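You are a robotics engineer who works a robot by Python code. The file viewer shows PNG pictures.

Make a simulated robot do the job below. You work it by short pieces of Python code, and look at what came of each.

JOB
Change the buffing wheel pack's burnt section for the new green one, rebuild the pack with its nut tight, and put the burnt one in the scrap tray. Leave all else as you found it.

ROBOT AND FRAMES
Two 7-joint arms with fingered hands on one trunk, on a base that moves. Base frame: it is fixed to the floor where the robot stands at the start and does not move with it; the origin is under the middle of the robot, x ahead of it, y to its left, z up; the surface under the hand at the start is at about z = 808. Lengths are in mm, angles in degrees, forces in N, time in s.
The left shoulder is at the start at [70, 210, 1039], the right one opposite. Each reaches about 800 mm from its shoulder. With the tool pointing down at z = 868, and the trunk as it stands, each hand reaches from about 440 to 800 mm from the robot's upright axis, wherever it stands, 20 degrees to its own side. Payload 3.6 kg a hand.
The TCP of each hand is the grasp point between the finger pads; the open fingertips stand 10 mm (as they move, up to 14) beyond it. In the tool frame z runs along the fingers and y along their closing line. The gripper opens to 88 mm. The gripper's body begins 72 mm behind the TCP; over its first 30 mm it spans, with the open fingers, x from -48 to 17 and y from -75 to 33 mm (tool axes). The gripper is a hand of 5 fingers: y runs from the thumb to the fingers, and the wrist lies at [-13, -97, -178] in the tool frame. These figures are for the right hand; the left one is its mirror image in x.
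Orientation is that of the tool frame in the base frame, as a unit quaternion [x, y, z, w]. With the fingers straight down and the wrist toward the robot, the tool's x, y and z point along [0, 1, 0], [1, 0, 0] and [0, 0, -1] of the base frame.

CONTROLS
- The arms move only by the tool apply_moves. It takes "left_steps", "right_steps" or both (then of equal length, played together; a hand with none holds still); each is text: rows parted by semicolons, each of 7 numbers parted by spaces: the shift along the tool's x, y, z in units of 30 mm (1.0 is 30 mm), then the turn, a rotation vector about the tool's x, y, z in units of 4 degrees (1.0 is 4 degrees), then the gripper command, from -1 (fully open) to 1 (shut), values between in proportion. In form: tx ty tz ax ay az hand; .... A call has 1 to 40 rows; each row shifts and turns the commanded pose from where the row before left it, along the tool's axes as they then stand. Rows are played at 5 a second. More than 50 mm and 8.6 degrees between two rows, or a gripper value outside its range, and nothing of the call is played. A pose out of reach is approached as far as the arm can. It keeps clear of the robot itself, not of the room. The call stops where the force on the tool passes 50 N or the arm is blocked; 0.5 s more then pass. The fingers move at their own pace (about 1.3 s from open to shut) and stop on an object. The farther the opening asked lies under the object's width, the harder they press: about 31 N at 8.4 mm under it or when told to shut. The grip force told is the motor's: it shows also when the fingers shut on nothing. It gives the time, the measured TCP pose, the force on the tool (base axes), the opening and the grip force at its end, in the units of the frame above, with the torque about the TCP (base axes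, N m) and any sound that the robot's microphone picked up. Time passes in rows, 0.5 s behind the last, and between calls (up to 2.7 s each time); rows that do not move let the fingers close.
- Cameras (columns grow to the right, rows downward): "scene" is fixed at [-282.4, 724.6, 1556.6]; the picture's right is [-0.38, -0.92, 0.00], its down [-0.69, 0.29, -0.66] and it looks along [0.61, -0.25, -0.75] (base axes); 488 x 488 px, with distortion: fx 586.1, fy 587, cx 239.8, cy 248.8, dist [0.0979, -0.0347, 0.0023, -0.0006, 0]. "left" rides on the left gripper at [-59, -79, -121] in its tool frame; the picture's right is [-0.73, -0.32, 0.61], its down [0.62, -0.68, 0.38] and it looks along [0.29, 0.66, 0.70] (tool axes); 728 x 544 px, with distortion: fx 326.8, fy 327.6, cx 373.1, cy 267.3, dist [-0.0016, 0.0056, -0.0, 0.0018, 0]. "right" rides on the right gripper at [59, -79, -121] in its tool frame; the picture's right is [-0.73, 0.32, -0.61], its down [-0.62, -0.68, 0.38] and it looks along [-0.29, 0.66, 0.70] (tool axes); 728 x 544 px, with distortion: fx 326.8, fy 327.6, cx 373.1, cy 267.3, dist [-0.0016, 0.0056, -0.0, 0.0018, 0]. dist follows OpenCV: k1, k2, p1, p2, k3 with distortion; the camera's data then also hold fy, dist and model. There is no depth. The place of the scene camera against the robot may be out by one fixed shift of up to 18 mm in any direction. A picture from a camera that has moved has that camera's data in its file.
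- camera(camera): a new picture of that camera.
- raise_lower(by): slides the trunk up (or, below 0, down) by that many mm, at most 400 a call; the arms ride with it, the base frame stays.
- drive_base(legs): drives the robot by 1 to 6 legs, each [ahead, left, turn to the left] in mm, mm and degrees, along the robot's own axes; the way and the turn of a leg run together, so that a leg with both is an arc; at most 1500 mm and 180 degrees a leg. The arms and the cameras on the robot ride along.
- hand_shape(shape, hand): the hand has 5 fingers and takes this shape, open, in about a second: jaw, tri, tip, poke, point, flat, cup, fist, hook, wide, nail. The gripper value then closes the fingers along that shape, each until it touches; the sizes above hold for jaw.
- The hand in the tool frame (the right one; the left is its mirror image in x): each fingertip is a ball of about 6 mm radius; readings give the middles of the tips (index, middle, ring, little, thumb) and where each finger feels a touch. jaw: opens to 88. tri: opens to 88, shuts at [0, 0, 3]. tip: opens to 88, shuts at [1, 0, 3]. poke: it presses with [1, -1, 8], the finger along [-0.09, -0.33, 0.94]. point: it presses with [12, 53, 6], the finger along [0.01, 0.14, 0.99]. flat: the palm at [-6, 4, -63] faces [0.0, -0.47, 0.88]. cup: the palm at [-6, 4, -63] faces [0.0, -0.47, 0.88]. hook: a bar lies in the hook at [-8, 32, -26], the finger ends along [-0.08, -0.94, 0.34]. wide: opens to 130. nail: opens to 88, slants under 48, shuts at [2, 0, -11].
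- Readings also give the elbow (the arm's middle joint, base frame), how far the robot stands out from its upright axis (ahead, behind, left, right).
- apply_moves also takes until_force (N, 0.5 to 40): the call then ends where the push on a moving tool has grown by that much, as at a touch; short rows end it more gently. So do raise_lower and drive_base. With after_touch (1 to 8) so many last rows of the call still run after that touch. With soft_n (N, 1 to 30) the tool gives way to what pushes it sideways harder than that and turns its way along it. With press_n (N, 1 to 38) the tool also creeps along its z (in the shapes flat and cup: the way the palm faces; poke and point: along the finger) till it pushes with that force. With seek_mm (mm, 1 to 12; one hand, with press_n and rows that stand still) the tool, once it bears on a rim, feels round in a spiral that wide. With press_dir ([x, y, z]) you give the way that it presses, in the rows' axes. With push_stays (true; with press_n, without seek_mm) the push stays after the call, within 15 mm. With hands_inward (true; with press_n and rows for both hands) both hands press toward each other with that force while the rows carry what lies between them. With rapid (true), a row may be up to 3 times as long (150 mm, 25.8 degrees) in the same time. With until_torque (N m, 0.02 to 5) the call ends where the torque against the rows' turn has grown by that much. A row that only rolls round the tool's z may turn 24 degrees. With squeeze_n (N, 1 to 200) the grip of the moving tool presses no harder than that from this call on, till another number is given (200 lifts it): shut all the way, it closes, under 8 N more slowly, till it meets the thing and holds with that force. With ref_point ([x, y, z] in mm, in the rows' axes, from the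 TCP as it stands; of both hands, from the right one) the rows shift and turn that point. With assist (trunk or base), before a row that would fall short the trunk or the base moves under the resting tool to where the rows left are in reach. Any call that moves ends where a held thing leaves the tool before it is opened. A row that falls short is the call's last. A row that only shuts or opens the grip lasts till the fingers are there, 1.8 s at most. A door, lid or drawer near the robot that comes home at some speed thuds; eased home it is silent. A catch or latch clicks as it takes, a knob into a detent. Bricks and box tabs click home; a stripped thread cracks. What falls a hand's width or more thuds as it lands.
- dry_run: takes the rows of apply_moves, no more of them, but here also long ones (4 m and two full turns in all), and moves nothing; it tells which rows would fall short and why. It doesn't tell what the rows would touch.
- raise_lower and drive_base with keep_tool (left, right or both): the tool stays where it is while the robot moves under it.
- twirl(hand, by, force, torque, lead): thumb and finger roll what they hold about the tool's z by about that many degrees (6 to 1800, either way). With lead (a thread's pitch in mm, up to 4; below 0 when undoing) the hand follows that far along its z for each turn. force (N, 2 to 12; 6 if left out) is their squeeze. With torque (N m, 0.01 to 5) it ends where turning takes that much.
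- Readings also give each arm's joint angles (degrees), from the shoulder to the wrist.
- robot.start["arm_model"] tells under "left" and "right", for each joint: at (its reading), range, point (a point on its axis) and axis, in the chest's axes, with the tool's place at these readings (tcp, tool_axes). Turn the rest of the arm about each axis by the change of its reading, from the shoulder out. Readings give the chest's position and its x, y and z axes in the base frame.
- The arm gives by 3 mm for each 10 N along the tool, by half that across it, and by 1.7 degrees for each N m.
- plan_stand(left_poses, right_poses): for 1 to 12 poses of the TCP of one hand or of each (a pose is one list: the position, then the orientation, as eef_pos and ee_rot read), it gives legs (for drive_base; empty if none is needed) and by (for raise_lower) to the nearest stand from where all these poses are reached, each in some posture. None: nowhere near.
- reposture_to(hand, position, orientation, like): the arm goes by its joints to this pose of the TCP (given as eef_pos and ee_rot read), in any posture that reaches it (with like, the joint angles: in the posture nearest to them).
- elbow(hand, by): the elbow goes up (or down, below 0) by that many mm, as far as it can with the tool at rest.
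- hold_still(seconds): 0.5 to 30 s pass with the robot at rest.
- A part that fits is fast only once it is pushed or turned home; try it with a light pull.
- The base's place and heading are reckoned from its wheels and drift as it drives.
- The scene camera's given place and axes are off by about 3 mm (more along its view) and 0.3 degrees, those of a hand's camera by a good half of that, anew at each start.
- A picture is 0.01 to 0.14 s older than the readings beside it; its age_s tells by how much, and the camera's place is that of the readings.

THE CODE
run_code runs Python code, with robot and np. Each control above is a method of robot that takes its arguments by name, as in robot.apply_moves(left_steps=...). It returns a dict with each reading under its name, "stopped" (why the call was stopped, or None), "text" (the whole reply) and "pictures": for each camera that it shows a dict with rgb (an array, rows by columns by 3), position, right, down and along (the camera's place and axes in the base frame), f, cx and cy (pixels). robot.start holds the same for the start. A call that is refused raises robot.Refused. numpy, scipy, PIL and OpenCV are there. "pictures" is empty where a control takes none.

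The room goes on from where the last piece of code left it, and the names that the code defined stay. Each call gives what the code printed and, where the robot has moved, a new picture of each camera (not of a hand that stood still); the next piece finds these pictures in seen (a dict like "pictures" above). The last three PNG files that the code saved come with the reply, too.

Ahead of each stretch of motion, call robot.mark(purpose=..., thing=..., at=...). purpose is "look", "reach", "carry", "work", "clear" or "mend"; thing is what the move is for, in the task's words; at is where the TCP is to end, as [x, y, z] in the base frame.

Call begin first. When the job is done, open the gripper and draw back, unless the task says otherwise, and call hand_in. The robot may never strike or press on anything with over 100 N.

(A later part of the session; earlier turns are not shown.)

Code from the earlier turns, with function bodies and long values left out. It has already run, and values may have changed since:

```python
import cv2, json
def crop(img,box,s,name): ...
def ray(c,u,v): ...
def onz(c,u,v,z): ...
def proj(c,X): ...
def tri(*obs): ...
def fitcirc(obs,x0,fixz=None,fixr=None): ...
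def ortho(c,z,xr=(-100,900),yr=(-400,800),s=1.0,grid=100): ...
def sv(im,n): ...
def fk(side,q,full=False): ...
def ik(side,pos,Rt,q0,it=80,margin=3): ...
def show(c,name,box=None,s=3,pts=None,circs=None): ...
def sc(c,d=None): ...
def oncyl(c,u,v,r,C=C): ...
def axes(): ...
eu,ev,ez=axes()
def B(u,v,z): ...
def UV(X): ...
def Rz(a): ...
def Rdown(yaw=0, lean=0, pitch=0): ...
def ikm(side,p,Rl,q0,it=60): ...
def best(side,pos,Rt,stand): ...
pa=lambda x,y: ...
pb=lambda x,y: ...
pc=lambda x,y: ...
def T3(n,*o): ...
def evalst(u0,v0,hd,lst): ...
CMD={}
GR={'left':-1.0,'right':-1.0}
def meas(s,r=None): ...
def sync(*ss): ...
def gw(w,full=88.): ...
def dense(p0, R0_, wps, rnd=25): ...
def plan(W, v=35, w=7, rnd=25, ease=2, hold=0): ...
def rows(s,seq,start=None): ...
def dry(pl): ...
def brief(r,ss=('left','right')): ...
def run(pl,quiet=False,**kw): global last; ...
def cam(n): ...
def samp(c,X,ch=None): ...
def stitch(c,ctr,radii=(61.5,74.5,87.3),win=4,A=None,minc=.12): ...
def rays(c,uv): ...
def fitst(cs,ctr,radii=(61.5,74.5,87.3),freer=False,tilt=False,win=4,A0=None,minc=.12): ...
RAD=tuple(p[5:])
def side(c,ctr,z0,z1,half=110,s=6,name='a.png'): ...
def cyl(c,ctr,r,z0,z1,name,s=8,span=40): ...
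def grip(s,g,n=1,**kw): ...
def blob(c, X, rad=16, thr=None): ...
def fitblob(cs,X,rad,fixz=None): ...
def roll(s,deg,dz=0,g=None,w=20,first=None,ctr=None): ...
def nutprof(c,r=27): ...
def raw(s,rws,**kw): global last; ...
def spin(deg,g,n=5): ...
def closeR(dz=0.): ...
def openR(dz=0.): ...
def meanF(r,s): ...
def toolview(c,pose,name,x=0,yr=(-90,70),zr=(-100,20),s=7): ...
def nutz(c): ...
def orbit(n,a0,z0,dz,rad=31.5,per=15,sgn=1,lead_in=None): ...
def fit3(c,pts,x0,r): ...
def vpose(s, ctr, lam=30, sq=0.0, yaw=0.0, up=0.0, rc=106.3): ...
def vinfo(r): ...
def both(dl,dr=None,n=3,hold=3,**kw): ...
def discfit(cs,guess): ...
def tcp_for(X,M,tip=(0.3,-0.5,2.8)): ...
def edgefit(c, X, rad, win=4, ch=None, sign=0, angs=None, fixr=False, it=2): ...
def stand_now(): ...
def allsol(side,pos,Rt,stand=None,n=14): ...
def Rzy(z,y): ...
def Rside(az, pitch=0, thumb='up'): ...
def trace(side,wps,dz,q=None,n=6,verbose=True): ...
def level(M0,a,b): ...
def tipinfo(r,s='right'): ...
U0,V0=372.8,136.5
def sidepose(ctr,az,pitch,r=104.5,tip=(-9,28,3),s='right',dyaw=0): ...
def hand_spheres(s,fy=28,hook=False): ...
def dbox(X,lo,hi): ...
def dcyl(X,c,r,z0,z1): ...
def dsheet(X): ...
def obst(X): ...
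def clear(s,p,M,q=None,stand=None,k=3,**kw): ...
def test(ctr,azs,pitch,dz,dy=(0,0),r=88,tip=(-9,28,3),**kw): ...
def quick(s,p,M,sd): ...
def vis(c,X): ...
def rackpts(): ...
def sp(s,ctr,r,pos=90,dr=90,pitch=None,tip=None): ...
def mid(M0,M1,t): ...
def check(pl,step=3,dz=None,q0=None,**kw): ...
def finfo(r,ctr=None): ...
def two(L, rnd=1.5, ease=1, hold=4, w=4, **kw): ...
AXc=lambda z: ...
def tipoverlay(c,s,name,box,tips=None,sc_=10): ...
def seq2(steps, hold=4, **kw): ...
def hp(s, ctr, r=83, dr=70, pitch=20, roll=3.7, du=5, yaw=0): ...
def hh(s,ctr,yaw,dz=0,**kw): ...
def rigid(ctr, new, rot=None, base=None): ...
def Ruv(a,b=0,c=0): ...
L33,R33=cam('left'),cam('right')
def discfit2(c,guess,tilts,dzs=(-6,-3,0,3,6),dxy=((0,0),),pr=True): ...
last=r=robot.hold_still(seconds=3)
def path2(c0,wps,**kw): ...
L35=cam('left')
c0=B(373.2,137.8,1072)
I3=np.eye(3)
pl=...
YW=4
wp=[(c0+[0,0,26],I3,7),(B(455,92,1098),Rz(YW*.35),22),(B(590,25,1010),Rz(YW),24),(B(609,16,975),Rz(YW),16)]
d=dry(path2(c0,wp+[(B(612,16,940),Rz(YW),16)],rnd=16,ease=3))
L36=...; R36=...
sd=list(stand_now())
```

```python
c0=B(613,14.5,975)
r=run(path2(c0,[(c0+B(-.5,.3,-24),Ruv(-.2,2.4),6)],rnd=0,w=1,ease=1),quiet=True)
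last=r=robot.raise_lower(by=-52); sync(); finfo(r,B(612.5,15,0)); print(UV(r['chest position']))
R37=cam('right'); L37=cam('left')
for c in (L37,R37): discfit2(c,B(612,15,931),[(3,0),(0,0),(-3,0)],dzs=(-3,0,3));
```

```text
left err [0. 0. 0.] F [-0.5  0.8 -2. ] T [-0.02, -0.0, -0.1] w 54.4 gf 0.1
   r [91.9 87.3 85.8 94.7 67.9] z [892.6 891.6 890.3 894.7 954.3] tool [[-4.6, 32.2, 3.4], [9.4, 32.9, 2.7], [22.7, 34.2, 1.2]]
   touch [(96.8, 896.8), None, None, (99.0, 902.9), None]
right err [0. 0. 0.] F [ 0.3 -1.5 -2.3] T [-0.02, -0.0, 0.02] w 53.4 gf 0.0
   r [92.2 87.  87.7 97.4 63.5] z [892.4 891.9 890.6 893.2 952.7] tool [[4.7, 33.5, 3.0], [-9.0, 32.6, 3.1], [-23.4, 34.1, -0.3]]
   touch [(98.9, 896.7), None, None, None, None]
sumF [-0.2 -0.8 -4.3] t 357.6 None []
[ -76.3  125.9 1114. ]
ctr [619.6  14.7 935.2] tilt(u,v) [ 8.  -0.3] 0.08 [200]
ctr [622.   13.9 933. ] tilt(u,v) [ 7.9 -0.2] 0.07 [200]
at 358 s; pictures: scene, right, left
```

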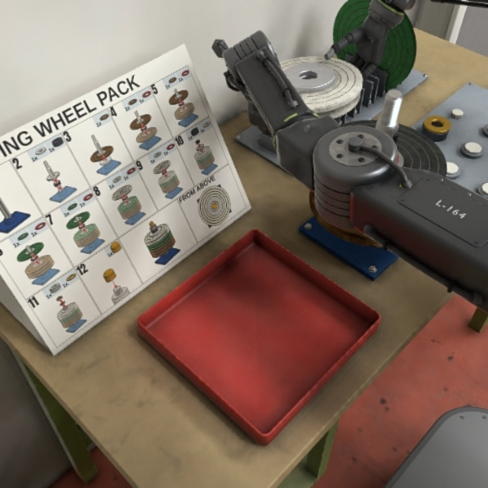

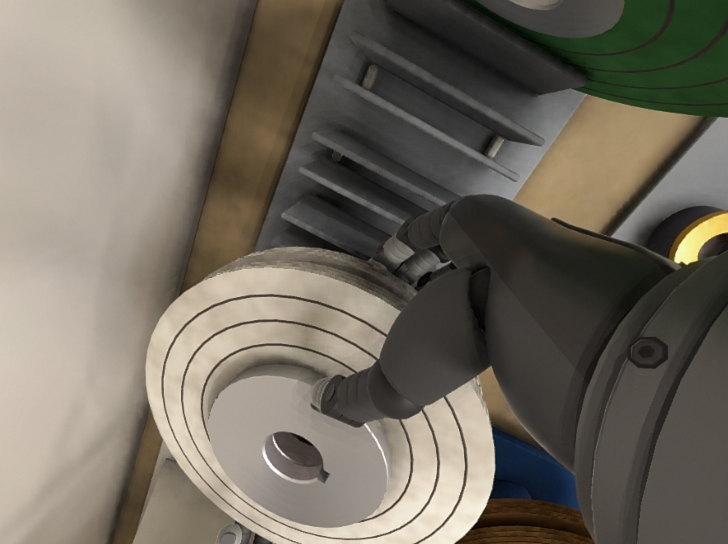

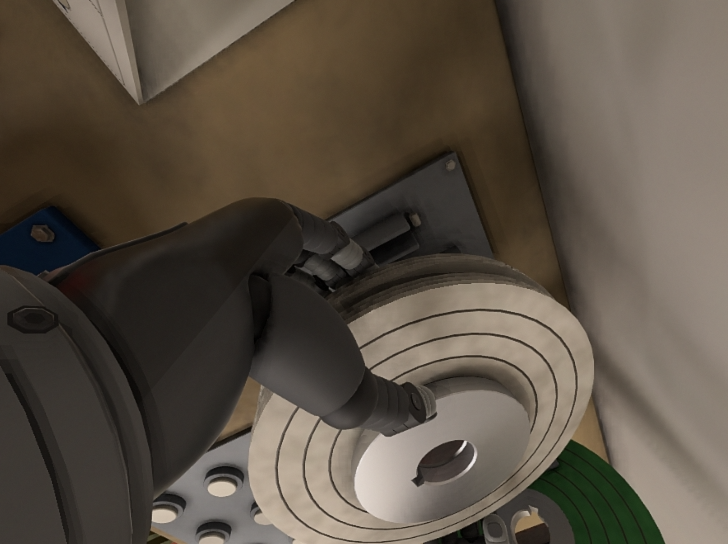

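```python
c0=B(627,15,897)
P=rigid(c0,c0+B(-3.5,0,-10),Ruv(0,-3))
pl=plan({'left':[(P['left'][0]+B(0,1.5,0),P['left'][1],None,2.2)],'right':[(P['right'][0]+B(0,-1.5,0),P['right'][1],None,2.2)]},w=1,ease=1,hold=3)
r=run(pl,quiet=True); finfo(r,B(612.5,15,0))
R37=cam('right'); L37=cam('left')
for c in (L37,R37): discfit2(c,B(613,15,924),[(3,0),(0,0),(-3,0)],dzs=(-3,0,3));
```

```text
left err [-1.1 -0.7  0.6] F [-0.2  0.4 -1.3] T [0.01, -0.04, -0.02] w 54.7 gf 0.0
   r [93.  88.  87.1 98.9 67.8] z [882.8 881.6 879.6 878.6 944.7] tool [[-5.6, 33.0, 3.0], [9.4, 32.9, 2.7], [22.7, 34.2, 1.2]]
   touch [(97.0, 888.5), None, None, None, None]
right err [-1.8  2.7  1.2] F [ 0.1  0.3 -1.4] T [0.03, 0.04, 0.0] w 53.0 gf 0.1
   r [90.3 86.  87.7 97.6 60.2] z [884.8 882.3 880.3 881.9 944.2] tool [[4.7, 32.2, 2.6], [-9.0, 32.6, 3.1], [-23.4, 34.1, -0.3]]
   touch [(96.4, 889.3), None, None, None, None]
sumF [-0.1  0.7 -2.6] t 361.2 None []
ctr [610.9  16.1 923.2] tilt(u,v) [-0.   0.2] 0.07 [206]
ctr [610.8  16.  920.9] tilt(u,v) [-0.1  0.4] 0.06 [209]
at 361 s; pictures: scene, right, left
```

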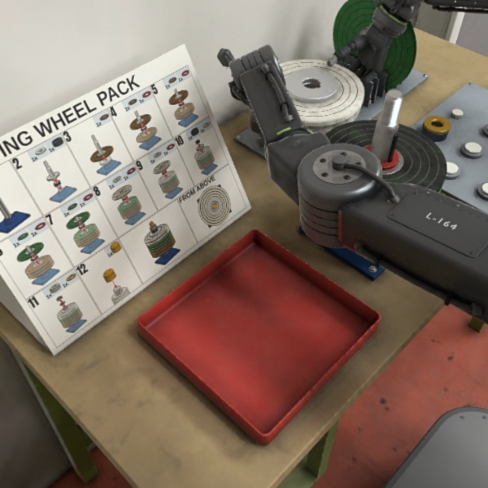

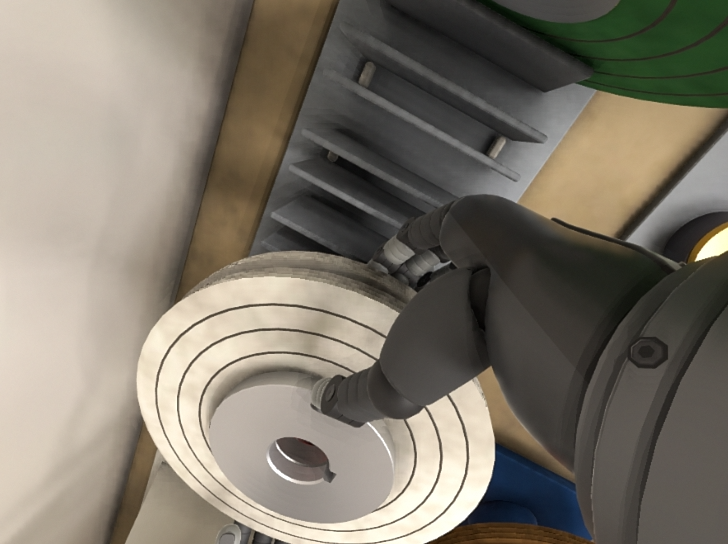

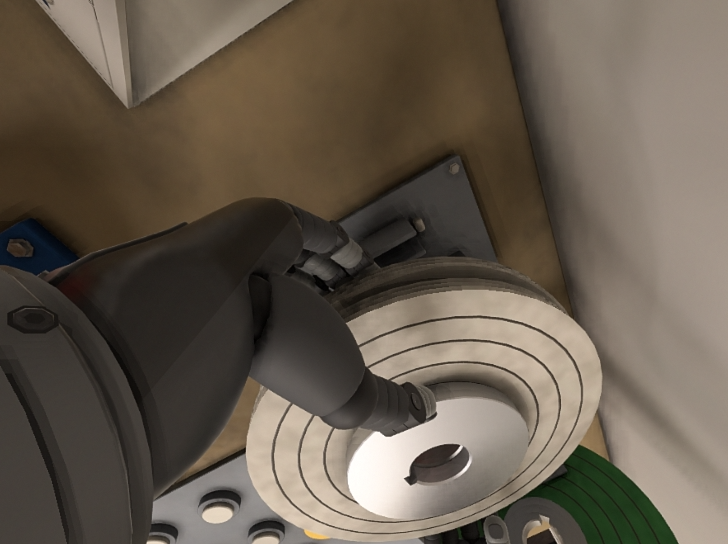

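```python
PARK={s:meas(s) for s in('left','right')}; LP,RP=L37,R37
sync(); c0=B(600,15,880); P=rigid(c0,c0+B(0,0,-2),Ruv(0,4))
W={'left':[(P['left'][0]+B(0,1,-1.5),P['left'][1],None,2),(P['left'][0]+B(-5,14,-2),P['left'][1],None,5),(P['left'][0]+B(-40,26,0),P['left'][1],None,12),(P['left'][0]+B(-55,30,12),P['left'][1],None,14)],
   'right':[(P['right'][0]+B(0,-1,0),P['right'][1],None,2),(P['right'][0]+B(-8,-10,0),P['right'][1],None,5),(P['right'][0]+B(-50,-18,1),P['right'][1],None,12),(P['right'][0]+B(-68,-22,12),P['right'][1],None,14)]}
pl=plan(W,rnd=3,w=2,ease=1)
for s in pl:
    for w in pl[s][1::2]:
        X=UV(w[0]+np.array(last[s+'_fingertips'])@w[1].T); print(s[0],np.hypot(X[:,0]-611,X[:,1]-16).round(),X[:,2].round(),clear(s,w[0],w[1],fy=33))
d=dry(pl)
```

```text
l [93. 87. 86. 98. 68.] [880. 879. 878. 877. 942.] [('sheet', 'cam', 27), ('rack', 'little', 56), ('wall', 'cam', 73)]
l [ 96.  91.  90. 102.  72.] [877. 877. 876. 876. 939.] [('sheet', 'cam', 23), ('rack', 'little', 59), ('wall', 'cam', 69)]
l [104. 100.  99. 111.  80.] [877. 877. 876. 876. 939.] [('sheet', 'cam', 14), ('rack', 'little', 68), ('bench', 'mid', 71)]
l [111. 109. 110. 124.  86.] [878. 878. 877. 877. 940.] [('sheet', 'cam', 12), ('pack', 'palm', 62), ('bench', 'mid', 72)]
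l [120. 120. 123. 138.  96.] [880. 880. 878. 879. 942.] [('sheet', 'cam', 20), ('pack', 'palm', 46), ('bench', 'mid', 74)]
l [127. 129. 133. 149. 104.] [891. 891. 890. 890. 953.] [('sheet', 'cam', 34), ('pack', 'knuckle', 35), ('bench', 'mid', 85)]
r [92. 87. 89. 98. 62.] [883. 881. 880. 882. 943.] [('rack', 'little', 8), ('green', 'cuff', 21), ('bench', 'little', 76)]
r [ 94.  90.  92. 102.  65.] [881. 880. 879. 881. 941.] [('rack', 'mid', 8), ('green', 'cuff', 18), ('bench', 'mid', 76)]
r [100.  97.  99. 110.  71.] [881. 880. 879. 882. 941.] [('rack', 'mid', 8), ('green', 'cuff', 15), ('bench', 'mid', 76)]
r [106. 106. 110. 122.  78.] [882. 880. 879. 882. 942.] [('rack', 'mid', 10), ('green', 'cuff', 19), ('bench', 'mid', 76)]
r [117. 119. 126. 139.  90.] [883. 882. 881. 883. 943.] [('rack', 'mid', 18), ('green', 'cam', 24), ('bench', 'mid', 77)]
r [128. 131. 139. 153. 103.] [893. 892. 891. 893. 953.] [('green', 'cam', 34), ('rack', 'mid', 37), ('pegs', 'little', 83)]
{'left': 12, 'right': 12} every row is in reach
left fingertips at the last pose, as now bent (base frame): [[470.0, 350.0, 891.0], [460.0, 341.0, 891.0], [447.0, 334.0, 890.0], [428.0, 335.0, 890.0], [480.0, 328.0, 953.0]]
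right fingertips at the last pose, as now bent (base frame): [[547.0, 126.0, 892.0], [533.0, 124.0, 891.0], [520.0, 120.0, 890.0], [508.0, 109.0, 892.0], [535.0, 152.0, 952.0]]
at 361 s; pictures: scene
```

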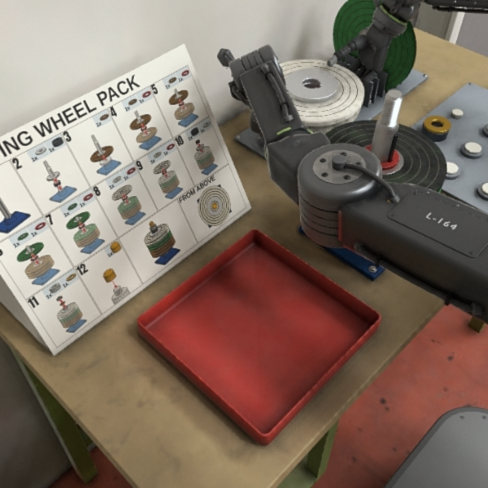

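```python
robot.mark(purpose="clear",thing="white sections with flange",at=(W['right'][-1][0]+[0,0,80]).round().tolist())
W['left'][1]=(P['left'][0]+B(-11,12,-2),P['left'][1],None,5); W['left'][2]=(P['left'][0]+B(-44,22,0),P['left'][1],None,12); W['left'][3]=(P['left'][0]+B(-54,28,12),P['left'][1],None,14)
OUT={s:[w[:2] for w in W[s]] for s in W}
r=run(plan(W,rnd=3,w=2,ease=1),quiet=True); finfo(r,B(611,16,0))
R38=cam('right'); L38=cam('left')
for c in (L38,R38): discfit2(c,B(611,16,922),[(0,0)],dzs=(-2,0,2));
if not r['stopped']:
    last=r=robot.raise_lower(by=85); sync(); brief(r)
```

```text
left err [-1.5  1.1 -0.6] F [0.  0.1 0.3] T [0.04, 0.02, 0.0] w 54.3 gf 0.0
   r [126.5 128.2 132.7 147.  103.4] z [890.4 890.2 889.2 892.2 952.4] tool [[-5.6, 33.0, 3.0], [9.4, 32.9, 2.7], [22.7, 34.2, 1.2]]
right err [ 0.6 -2.7 -0.9] F [-0.7  0.3  0.2] T [0.02, -0.01, 0.02] w 53.9 gf 0.1
   r [129.  132.3 140.3 154.  104.7] z [891.8 890.8 889.8 892.4 952.2] tool [[5.7, 32.7, 3.2], [-9.0, 32.6, 3.1], [-23.4, 34.1, -0.3]]
sumF [-0.7  0.4  0.5] t 364.7 None []
ctr [611.1  17.  923. ] tilt(u,v) [-0.1 -0.1] 0.07 [220]
ctr [611.6  16.3 920.7] tilt(u,v) [-0.1  0.1] 0.07 [233]
left uvz [ 567.4  125.7 1006.9] err [0. 0. 0.] [0. 0. 0.] F [-0.6 -0.1 -0.4] T [-0.02, 0.01, -0.01] w 54.3 gf 0.2 q [85.1, 22.3, -88.0, 66.3, 102.2, -60.2, 144.8] elb [ 281.9  428.7 1174.7]
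right uvz [ 549.4  -86.9 1008.2] err [0. 0. 0.] [0. 0. 0.] F [ 0.  -0.7 -0.6] T [0.0, 0.0, -0.02] w 53.9 gf 0.1 q [93.2, 48.6, -100.5, 74.8, -65.9, 61.3, -54.7] elb [ 214.5 -297.1 1206.8]
t 366.5 chest [ -76.8  125.6 1198.7] stopped None ['stops so far: 1']
at 366 s; pictures: scene, right, left
```

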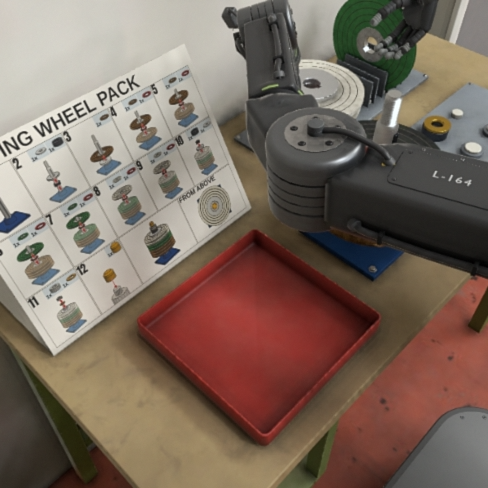

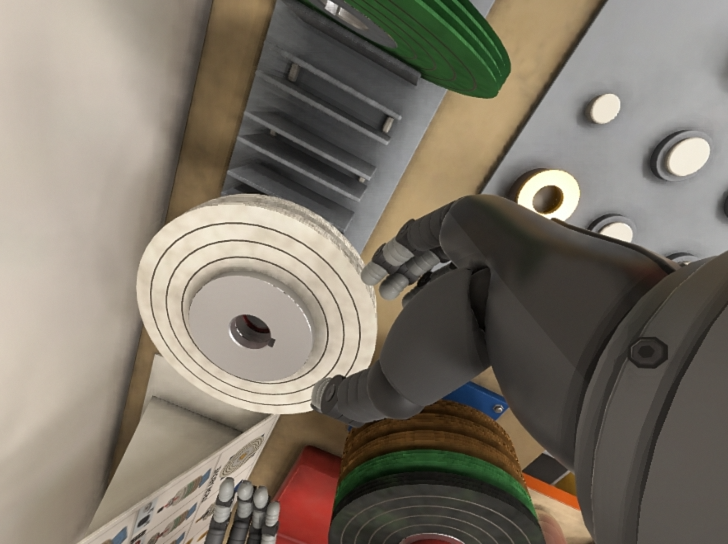

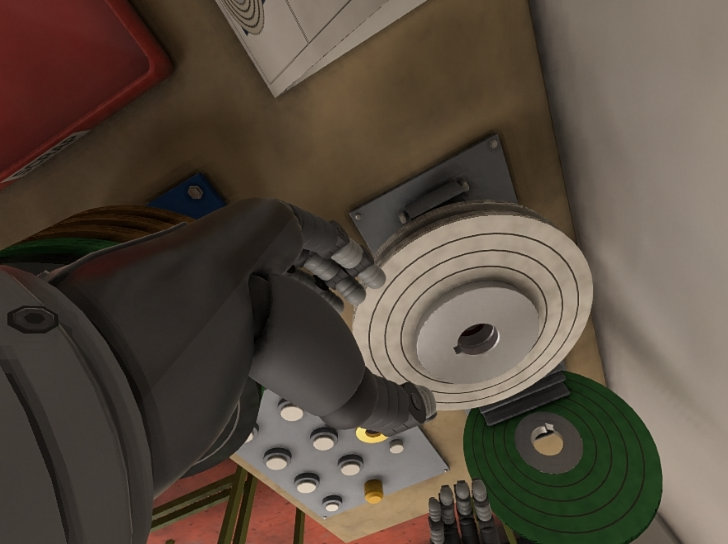

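```python
L39,R39=seen['left'],seen['right']
def plane_view(c,ctr,ax,ay,half=40,s=12,gam=.7,polar=True):
    a=np.arange(-half,half,1/s); X=np.array(ctr)+a[None,:,None]*ax+a[::-1][:,None,None]*ay
    uv=proj(c,X.reshape(-1,3)).reshape(len(a),len(a),2).astype(np.float32)
    im=cv2.remap(np.ascontiguousarray(c['rgb']),uv[...,0],uv[...,1],cv2.INTER_CUBIC); im=(255*(im/255.)**gam).astype(np.uint8)
    n=len(a)/2
    if polar:
        for t in range(0,360,5):
            for rr in ((16.5,23) if t%15 else (16.5,23,24,25)):
                cv2.circle(im,(int(n+rr*s*np.cos(np.radians(t))),int(n-rr*s*np.sin(np.radians(t)))),1,(255,0,255) if t%90 else (0,255,255),-1)
        cv2.drawMarker(im,(int(n),int(n)),(255,0,255),cv2.MARKER_CROSS,10,1)
    return im
Ag=np.c_[eu,-ez,ev]*[1,1,1]; Ag=np.c_[eu,-ez,np.cross(eu,-ez)]
ims=[]
for c in (L39,L38,L33,L35):
    q,e,n,A=fitst([c],B(631,-202,911),RAD,tilt=True,A0=Ag); print(UV(q[:3]),UV(A[:,2]).round(3),round(e,2),n,np.linalg.norm(c['position']-q[:3]).round())
    ims.append(plane_view(c,q[:3],eu,ez,35,8))
sv(np.vstack([np.hstack(ims[:2]),np.hstack(ims[2:])]),'a.png')
ims=[]
for c in (L38,R38,L39,R39):
    X,A=discfit2(c,B(611,16,922),[(0,0)],dzs=(-2,0,2)); ims.append(plane_view(c,X+[0,0,10],-ev,eu,35,8))
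sv(np.vstack([np.hstack(ims[:2]),np.hstack(ims[2:])]),'b.png')
```

```text
[ 633.  -204.5  908.4] [0. 1. 0.] 0.11 [195] 479.0
[ 634.4 -204.2  907.9] [-0.  1. -0.] 0.08 [63] 447.0
[ 633.  -204.8  909. ] [ 0.  1. -0.] 0.15 [137] 621.0
[ 633.5 -202.7  908.3] [0. 1. 0.] 0.14 [156] 633.0
ctr [611.1  17.  923. ] tilt(u,v) [-0.1 -0.1] 0.07 [220]
ctr [611.6  16.3 920.7] tilt(u,v) [-0.1  0.1] 0.07 [233]
ctr [609.7  16.9 922.8] tilt(u,v) [-0. -0.] 0.08 [235]
ctr [611.3  15.6 920.9] tilt(u,v) [-0.1  0.1] 0.07 [257]
at 366 s; pictures: a.png, b.png
```

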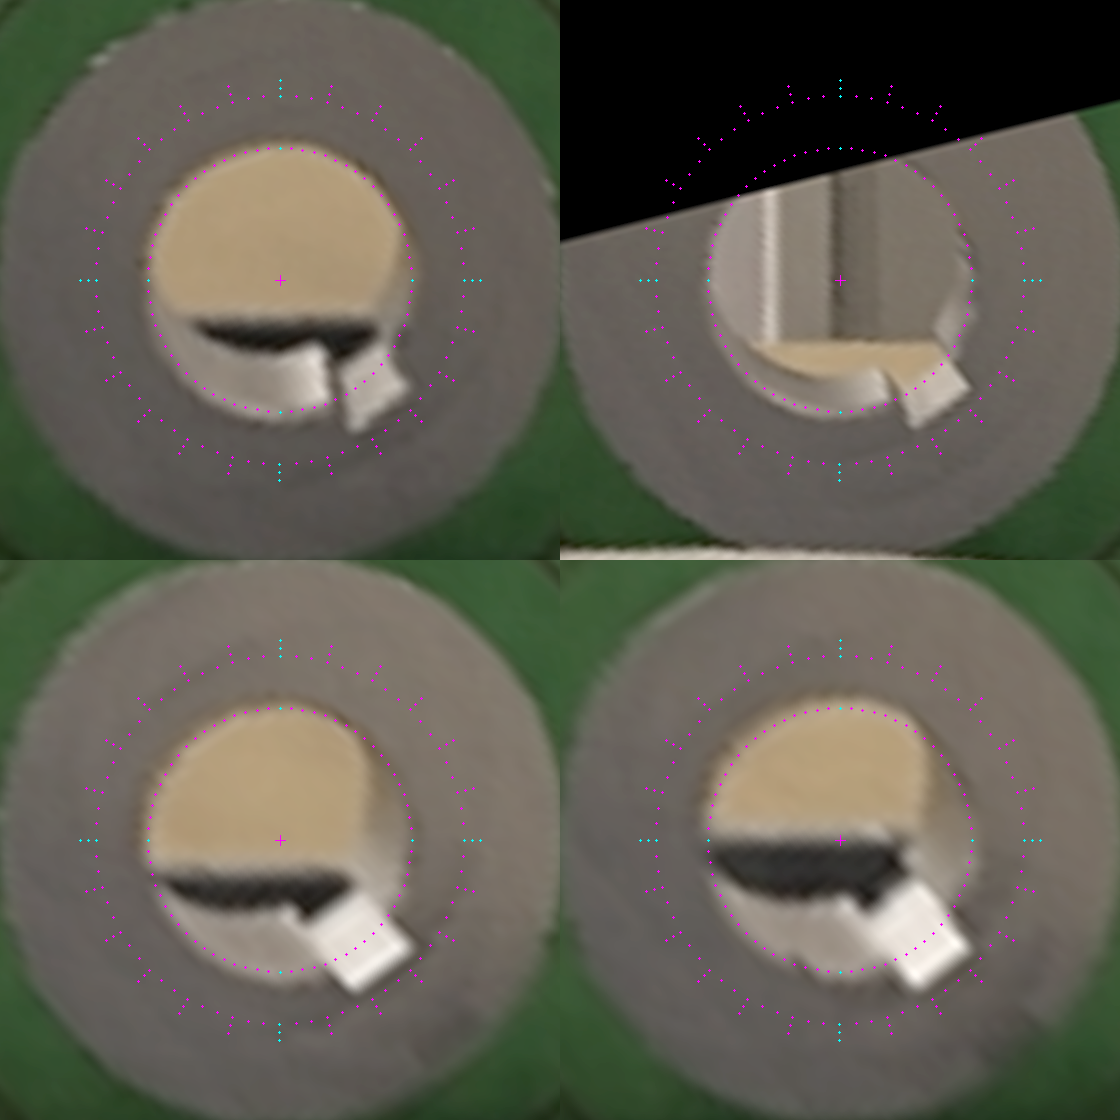

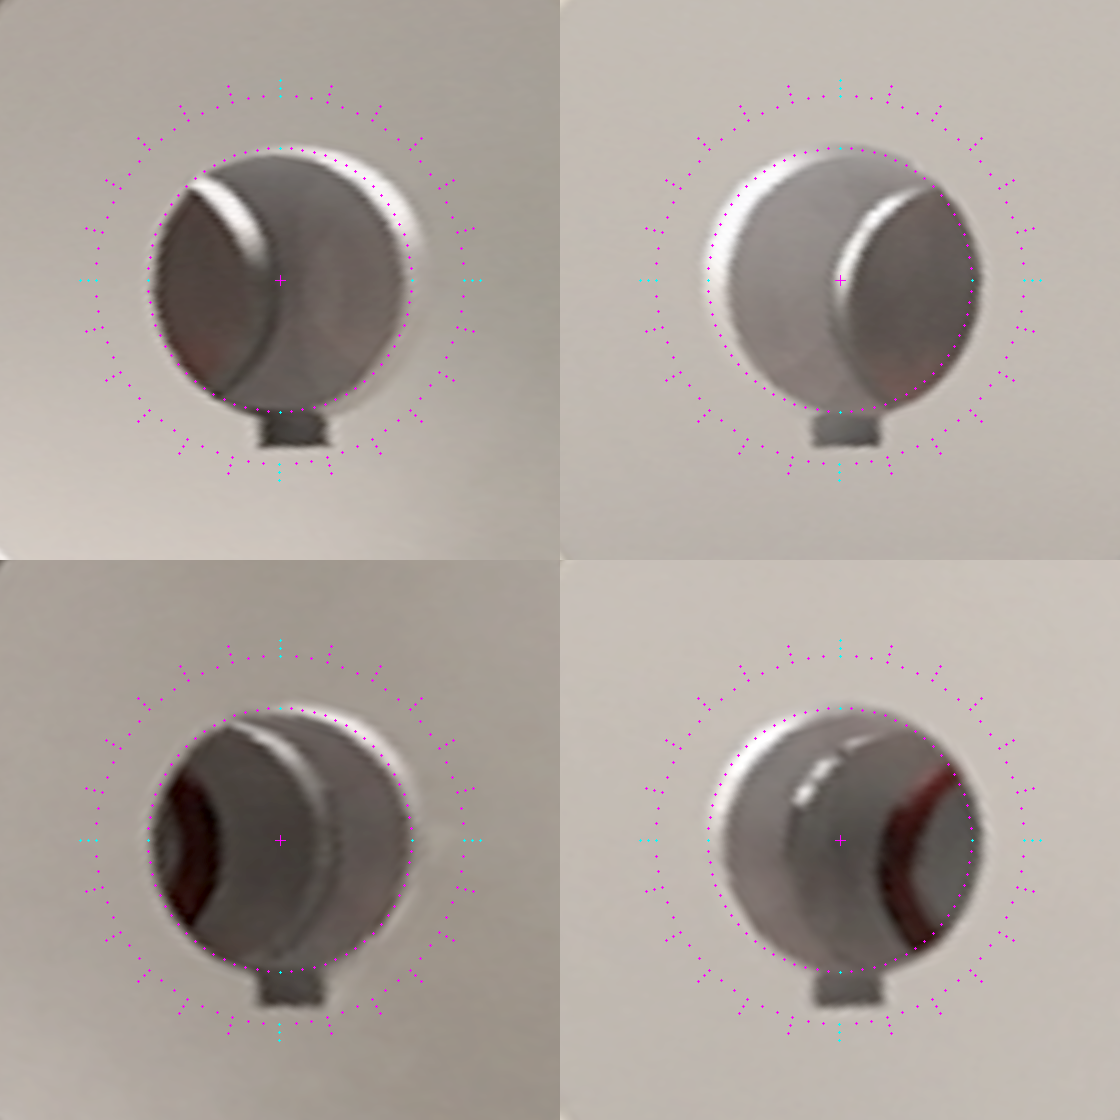

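```python
_obst=obst
STACKPARKED=True
def obst(X):
    o=_obst(X)
    if STACKPARKED: o['stack']=min(dcyl(X,(611,16),100,890,922),dcyl(X,(611,16),50,890,932))
    return o
sync(); MR=Rdown(0,40); TT=np.array([.7,-.6,2.4])
def tp(X,M=None): M=MR if M is None else M; return np.array(X)-M@TT
TRI=(-0.0,28,3)
def lp(z,r,pitch=20,az=-90,op=44,ctr=None):
    # left tri hand: middle between index and middle tip at radius r and height z
    c=AXc(z) if ctr is None else np.r_[ctr[:2],z]
    return sidepose(c,az,pitch,r=r,s='left',tip=(0,op/2+6,3))
p,M=CMD['right']; q,N=CMD['left']; pl_,Ml=lp(948,126)
W={'right':[(B(470,-60,1020),mid(M,MR,.4),gw(72)),(tp(B(380,40,1005)),mid(M,MR,.95)),(tp(B(U0,100,992)),MR,None,22),(tp(B(U0,V0,988)),MR,None,14)],
   'left':[(B(520,215,1030),mid(N,Ml,.3),gw(44)),(B(430,285,1005),mid(N,Ml,.9)),(pl_+B(5,14,6),Ml,None,22),(pl_,Ml,None,14)]}
pl=plan(W,v=38,w=7,rnd=25); d=dry(pl); check(pl,step=3,fy=42)
for nm,X in (('C1',B(349,-88,822)),('hover',B(349,-88,870)),('top',B(U0,V0,1095))): print(nm,allsol('right',tp(X),MR,n=6),clear('right',tp(X),MR,fy=32))
```

```text
{'right': 22, 'left': 22} every row is in reach
left fingertips at the last pose, as now bent (base frame): [[246.0, 391.0, 944.0], [233.0, 385.0, 943.0], [219.0, 382.0, 943.0], [204.0, 387.0, 946.0], [250.0, 368.0, 1006.0]]
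right fingertips at the last pose, as now bent (base frame): [[320.0, 289.0, 988.0], [324.0, 278.0, 979.0], [330.0, 267.0, 973.0], [337.0, 252.0, 972.0], [260.0, 258.0, 986.0]]
r [ 522  -78 1012] (26, [101, 52, -111, 87, -68, 52, -60]) [('green', 'mid', 69), ('stack', 'little', 81), ('rack', 'mid', 116)]
r [ 480  -62 1018] (31, [99, 60, -106, 103, -85, 48, -63]) [('stack', 'mid', 93), ('green', 'mid', 97), ('pack', 'thumb', 121)]
r [ 447  -34 1016] (29, [95, 63, -102, 114, -101, 45, -67]) [('pack', 'thumb', 87), ('stack', 'little', 96), ('green', 'mid', 133)]
r [ 413    2 1011] (20, [90, 64, -100, 124, -119, 42, -69]) [('pack', 'thumb', 56), ('stack', 'little', 97), ('spindle', 'thumb', 98)]
r [ 388   32 1007] (14, [75, 63, -86, 130, -132, 44, -80]) [('pack', 'thumb', 38), ('spindle', 'thumb', 80), ('stack', 'little', 103)]
r [374  93 995] (12, [67, 52, -82, 131, -144, 53, -76]) [('pack', 'little', 12), ('spindle', 'thumb', 35), ('stack', 'little', 109)]
r [373 130 990] (13, [72, 45, -88, 129, -148, 55, -68]) [('pack', 'little', 8), ('spindle', 'knuckle', 17), ('stack', 'little', 116)]
r [373 134 989] (15, [72, 44, -88, 129, -148, 56, -68]) [('pack', 'little', 7), ('spindle', 'knuckle', 13), ('stack', 'little', 117)]
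l [ 551  156 1015] (30, [98, 27, -110, 73, 123, -50, 137]) [('pack', 'little', 38), ('sheet', 'mid', 78), ('stack', 'little', 99)]
l [ 527  202 1026] (28, [100, 37, -110, 81, 123, -53, 133]) [('pack', 'little', 44), ('sheet', 'mid', 92), ('spindle', 'little', 119)]
l [ 496  233 1023] (26, [101, 44, -110, 88, 123, -54, 129]) [('pack', 'little', 46), ('sheet', 'mid', 116), ('spindle', 'little', 123)]
l [ 463  259 1014] (25, [101, 51, -111, 94, 123, -55, 125]) [('pack', 'little', 52), ('spindle', 'thumb', 117), ('tray', 'mid', 138)]
l [ 435  278 1006] (25, [102, 56, -113, 98, 124, -56, 120]) [('pack', 'little', 64), ('spindle', 'thumb', 117), ('tray', 'mid', 132)]
l [384 271 984] (26, [97, 62, -111, 110, 116, -53, 125]) [('pack', 'thumb', 55), ('spindle', 'thumb', 95), ('tray', 'mid', 109)]
l [374 258 976] (29, [95, 62, -110, 112, 113, -51, 129]) [('pack', 'thumb', 45), ('spindle', 'thumb', 82), ('tray', 'mid', 100)]
l [373 256 975] (29, [95, 61, -110, 113, 112, -51, 129]) [('pack', 'thumb', 44), ('spindle', 'thumb', 80), ('tray', 'mid', 99)]
C1 [(31, [21, 72, -60, 112, 49, -12, 63]), (31, [11, 69, -47, 112, -123, 16, -127])] [('pegs', 'little', -7), ('bench', 'little', 2), ('pack', 'thumb', 124)]
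hover [(24, [47, 79, -84, 119, 41, -12, 80]), (24, [9, 74, -40, 119, -122, 21, -124])] [('pegs', 'little', 35), ('bench', 'little', 50), ('pack', 'thumb', 124)]
top [(13, [112, 42, -108, 131, -129, 47, -56]), (13, [111, 42, -107, 131, 51, -47, 123])] [('spindle', 'thumb', 15), ('pack', 'little', 114), ('stack', 'little', 195)]
at 366 s; pictures: scene
```

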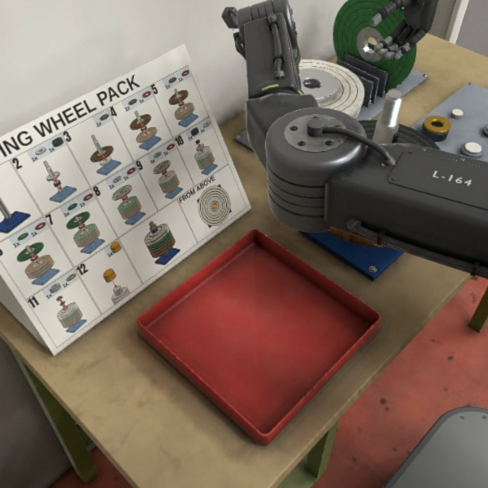

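```python
robot.mark(purpose="reach",thing="red spacer ring",at=tp(B(U0,V0,971)).round().tolist())
last=robot.hand_shape(shape='tip',hand='right'); last=robot.hand_shape(shape='tri',hand='left'); print(last['right_fingertips'],last['left_fingertips'])
sync(); pl=plan(W,v=38,w=7,rnd=25); r=run(pl)
for s in('left','right'): tipinfo(r,s)
print(r['right_fingertips'],r['left_fingertips'])
```

```text
[[1.0, 48.0, 2.1], [-7.4, -2.7, -38.8], [-21.2, -5.9, -46.6], [-30.2, -7.3, -51.4], [0.2, -48.9, -0.1]] [[-7.0, 48.4, 2.8], [6.9, 49.0, 3.9], [20.7, -6.1, -42.7], [31.7, -7.5, -47.4], [0.2, -50.4, 1.4]]
right uvz [371.5 136.2 986.5] err [-1.9  1.7 -2.9] [-0.4 -0.  -0.3] F [-0.  -0.9 -0.3] T [-0.01, 0.0, 0.04] w 69.9 gf 0.1 q [83.9, 43.1, -101.2, 129.0, -151.5, 51.6, -57.5] elb [ 231.  -270.2 1168.5]
left uvz [373.9 254.5 975.3] err [ 0.7 -1.5 -0. ] [-0.3 -0.2  0.3] F [-0.  -0.9  0.1] T [0.01, 0.05, -0.01] w 43.8 gf 0.0 q [75.0, 61.9, -85.2, 112.6, 103.5, -60.0, 133.4] elb [ 151.7  595.6 1159.1]
t 374.6 chest [ -78.5  127.8 1198.9] stopped None ["left joints allow a turn about the tool's z of: [190.0, -70.0]", "right joints allow a turn about the tool's z of: [360.0, -160.0]", 'stops so far: 1']
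tips [[-6.5, 28.7, 3.3], [7.0, 27.4, 4.1], [20.7, -6.7, -47.1], [-0.1, -28.5, 1.7]] touch None
 uvz [[380.5, 261.1, 947.2], [367.0, 259.9, 948.1], [352.9, 296.5, 997.4], [373.9, 243.4, 1001.6]]
tips [[0.6, 41.5, 3.2], [-8.0, -3.0, -40.0], [-21.5, -5.6, -46.4], [0.1, -43.5, 3.1]] touch None
 uvz [[413.0, 138.4, 984.4], [368.4, 104.5, 1012.2], [365.7, 90.0, 1008.5], [328.0, 138.4, 984.2]]
[[0.6, 41.5, 3.2], [-8.0, -3.0, -40.0], [-21.5, -5.6, -46.4], [-30.9, -7.2, -51.0], [0.1, -43.5, 3.1]] [[-6.5, 28.7, 3.3], [7.0, 27.4, 4.1], [20.7, -6.7, -47.1], [30.5, -6.3, -51.7], [-0.1, -28.5, 1.7]]
at 375 s; pictures: scene, right, left
```

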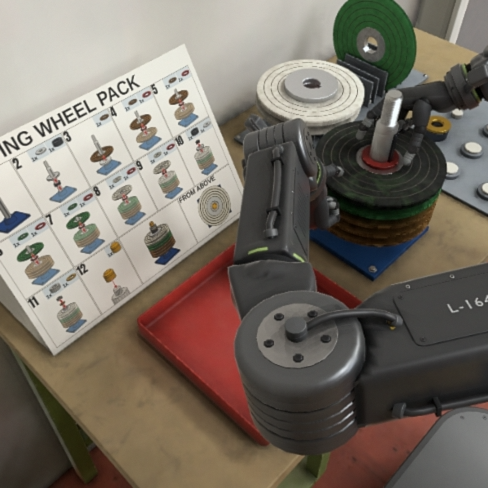

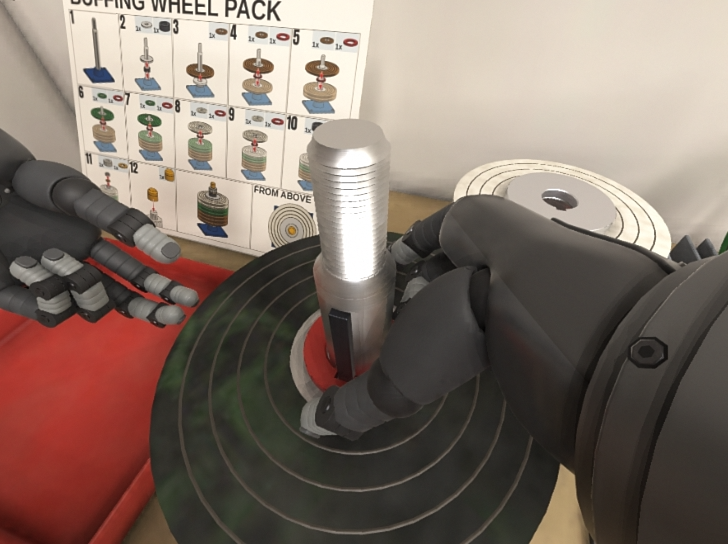

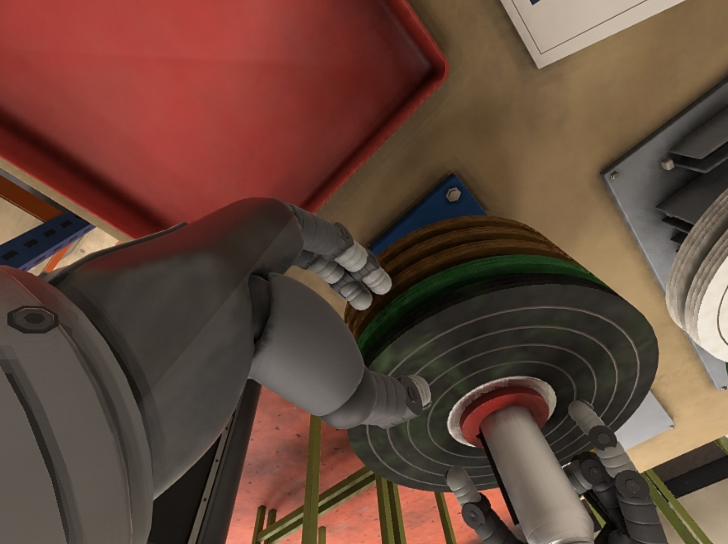

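```python
L40,R40=cam('left'),cam('right'); sync()
def inv(c,k=2.2): return {**c,'rgb':(255-np.clip(c['rgb'].astype(float)*k,0,235)).astype(np.uint8)}
for c in (L40,R40): discfit2(inv(c),B(374,137,964),[(0,0)],dzs=(-2,0,2))
print(edgefit(L40,B(374,137.5,973),26,win=3,ch='red',sign=-1,angs=range(-20,170,6)))
show(R40,'a.png',(270,200,470,460),4.5,circs=[(*B(373.5,137,0)[:2],971,26),(*B(373.5,137,0)[:2],1018,16)]); show(L40,'b.png',(420,340,660,544),5,circs=[(*B(374,137.5,0)[:2],973,26)])
```

```text
ctr [373.1 139.4 965.1] tilt(u,v) [-0.1 -0. ] 0.08 [195]
ctr [372.8 138.6 964.8] tilt(u,v) [-0.5 -0.1] 0.07 [146]
[374.3 142.5 973.   27.4   0.1  17. ]
at 375 s; pictures: a.png, b.png
```

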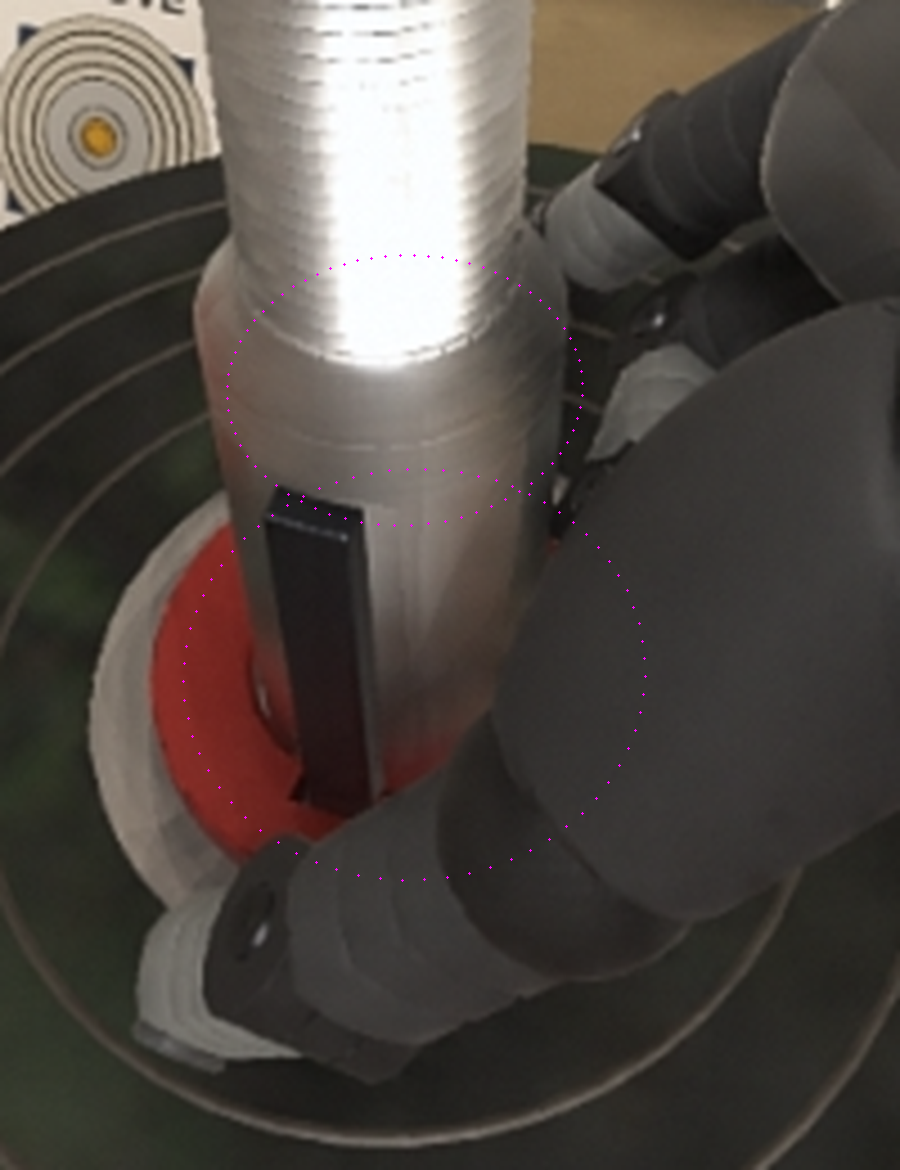

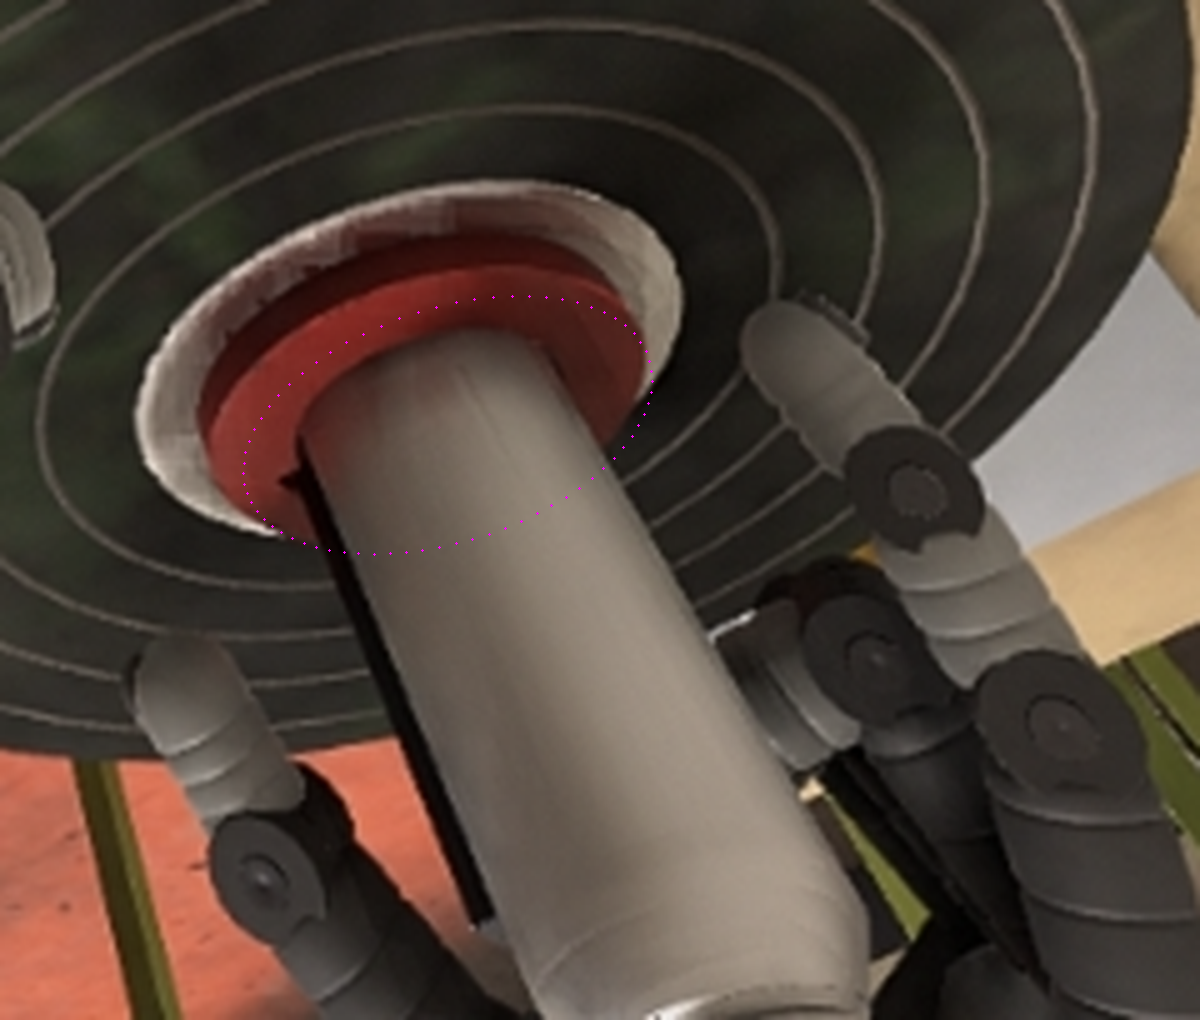

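```python
GR['right']=gw(59)
r=run(plan({'right':[(tp(B(372.6,137.6,976)),MR,None,4),(tp(B(372.6,137.6,967.5)),MR,None,1.7)]},ease=1,rnd=1),until_force=3); tipinfo(r)
r=grip('right',gw(28),squeeze_n=8); tipinfo(r)
L41,R41=cam('left'),cam('right'); show(L41,'b.png',(420,340,660,544),5)
```

```text
right uvz [375.3 132.7 973.7] err [ 2.1 -2.8  4.8] [-0.1  0.1  0. ] F [-0.6  0.5  1.7] T [0.0, 0.03, 0.0] w 60.0 gf 0.0 q [81.7, 43.6, -101.5, 127.4, -153.7, 49.2, -57.8] elb [ 226.6 -273.1 1160. ]
t 376.9 chest [ -78.5  128.1 1198.8] stopped stopped in row 9 (right hand): the force on the tool changed by as much as was asked; the commanded pose now lies on the row's line, as far along as the tool got ['right_touch: [-, -, -, -, [-4.2, -39.3, 9.0]]', "right joints allow a turn about the tool's z of: [360.0, -160.0]", 'stops so far: 1', "stopped in row 9 (right hand): the force on the tool changed by as much as was asked; the commanded pose now lies on the row's line, as far along as the tool got"]
tips [[0.2, 35.3, 2.9], [-8.0, -3.0, -40.0], [-21.5, -5.6, -46.4], [1.3, -35.1, 2.8]] touch [None, None, None, None, [-4.2, -39.3, 9.0]]
 uvz [[410.6, 134.7, 971.6], [372.3, 100.9, 999.2], [369.7, 86.4, 995.5], [340.2, 135.5, 972.4]]
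right uvz [374.  134.9 974.6] err [-1.3  2.2  0.9] [ 0.3 -0.2  0.2] F [-0.  -0.9  4.6] T [-0.01, 0.0, 0.03] w 49.0 gf 5.1 q [81.7, 43.6, -101.5, 127.4, -153.7, 49.2, -57.8] elb [ 226.6 -273.1 1160. ]
t 378.3 chest [ -78.9  127.8 1198.9] stopped None ['left_mean force: [-0.04, 0.05, 0.05]', 'right_mean force: [0.11, -0.07, 2.92]', 'right_touch: [[-1.3, 26.3, 5.2], -, -, -, [-1.1, -30.2, 5.3]]', "right joints allow a turn about the tool's z of: [360.0, -160.0]", 'stops so far: 1']
tips [[1.5, 29.1, 3.8], [-7.2, -2.7, -45.6], [-21.1, -6.1, -51.6], [1.1, -33.2, 2.4]] touch [[-1.3, 26.3, 5.2], None, None, None, [-1.1, -30.2, 5.3]]
 uvz [[403.1, 138.6, 972.7], [371.4, 99.9, 1004.8], [368.1, 85.4, 1000.4], [340.8, 137.1, 973.4]]
at 378 s; pictures: scene, right, b.png
```

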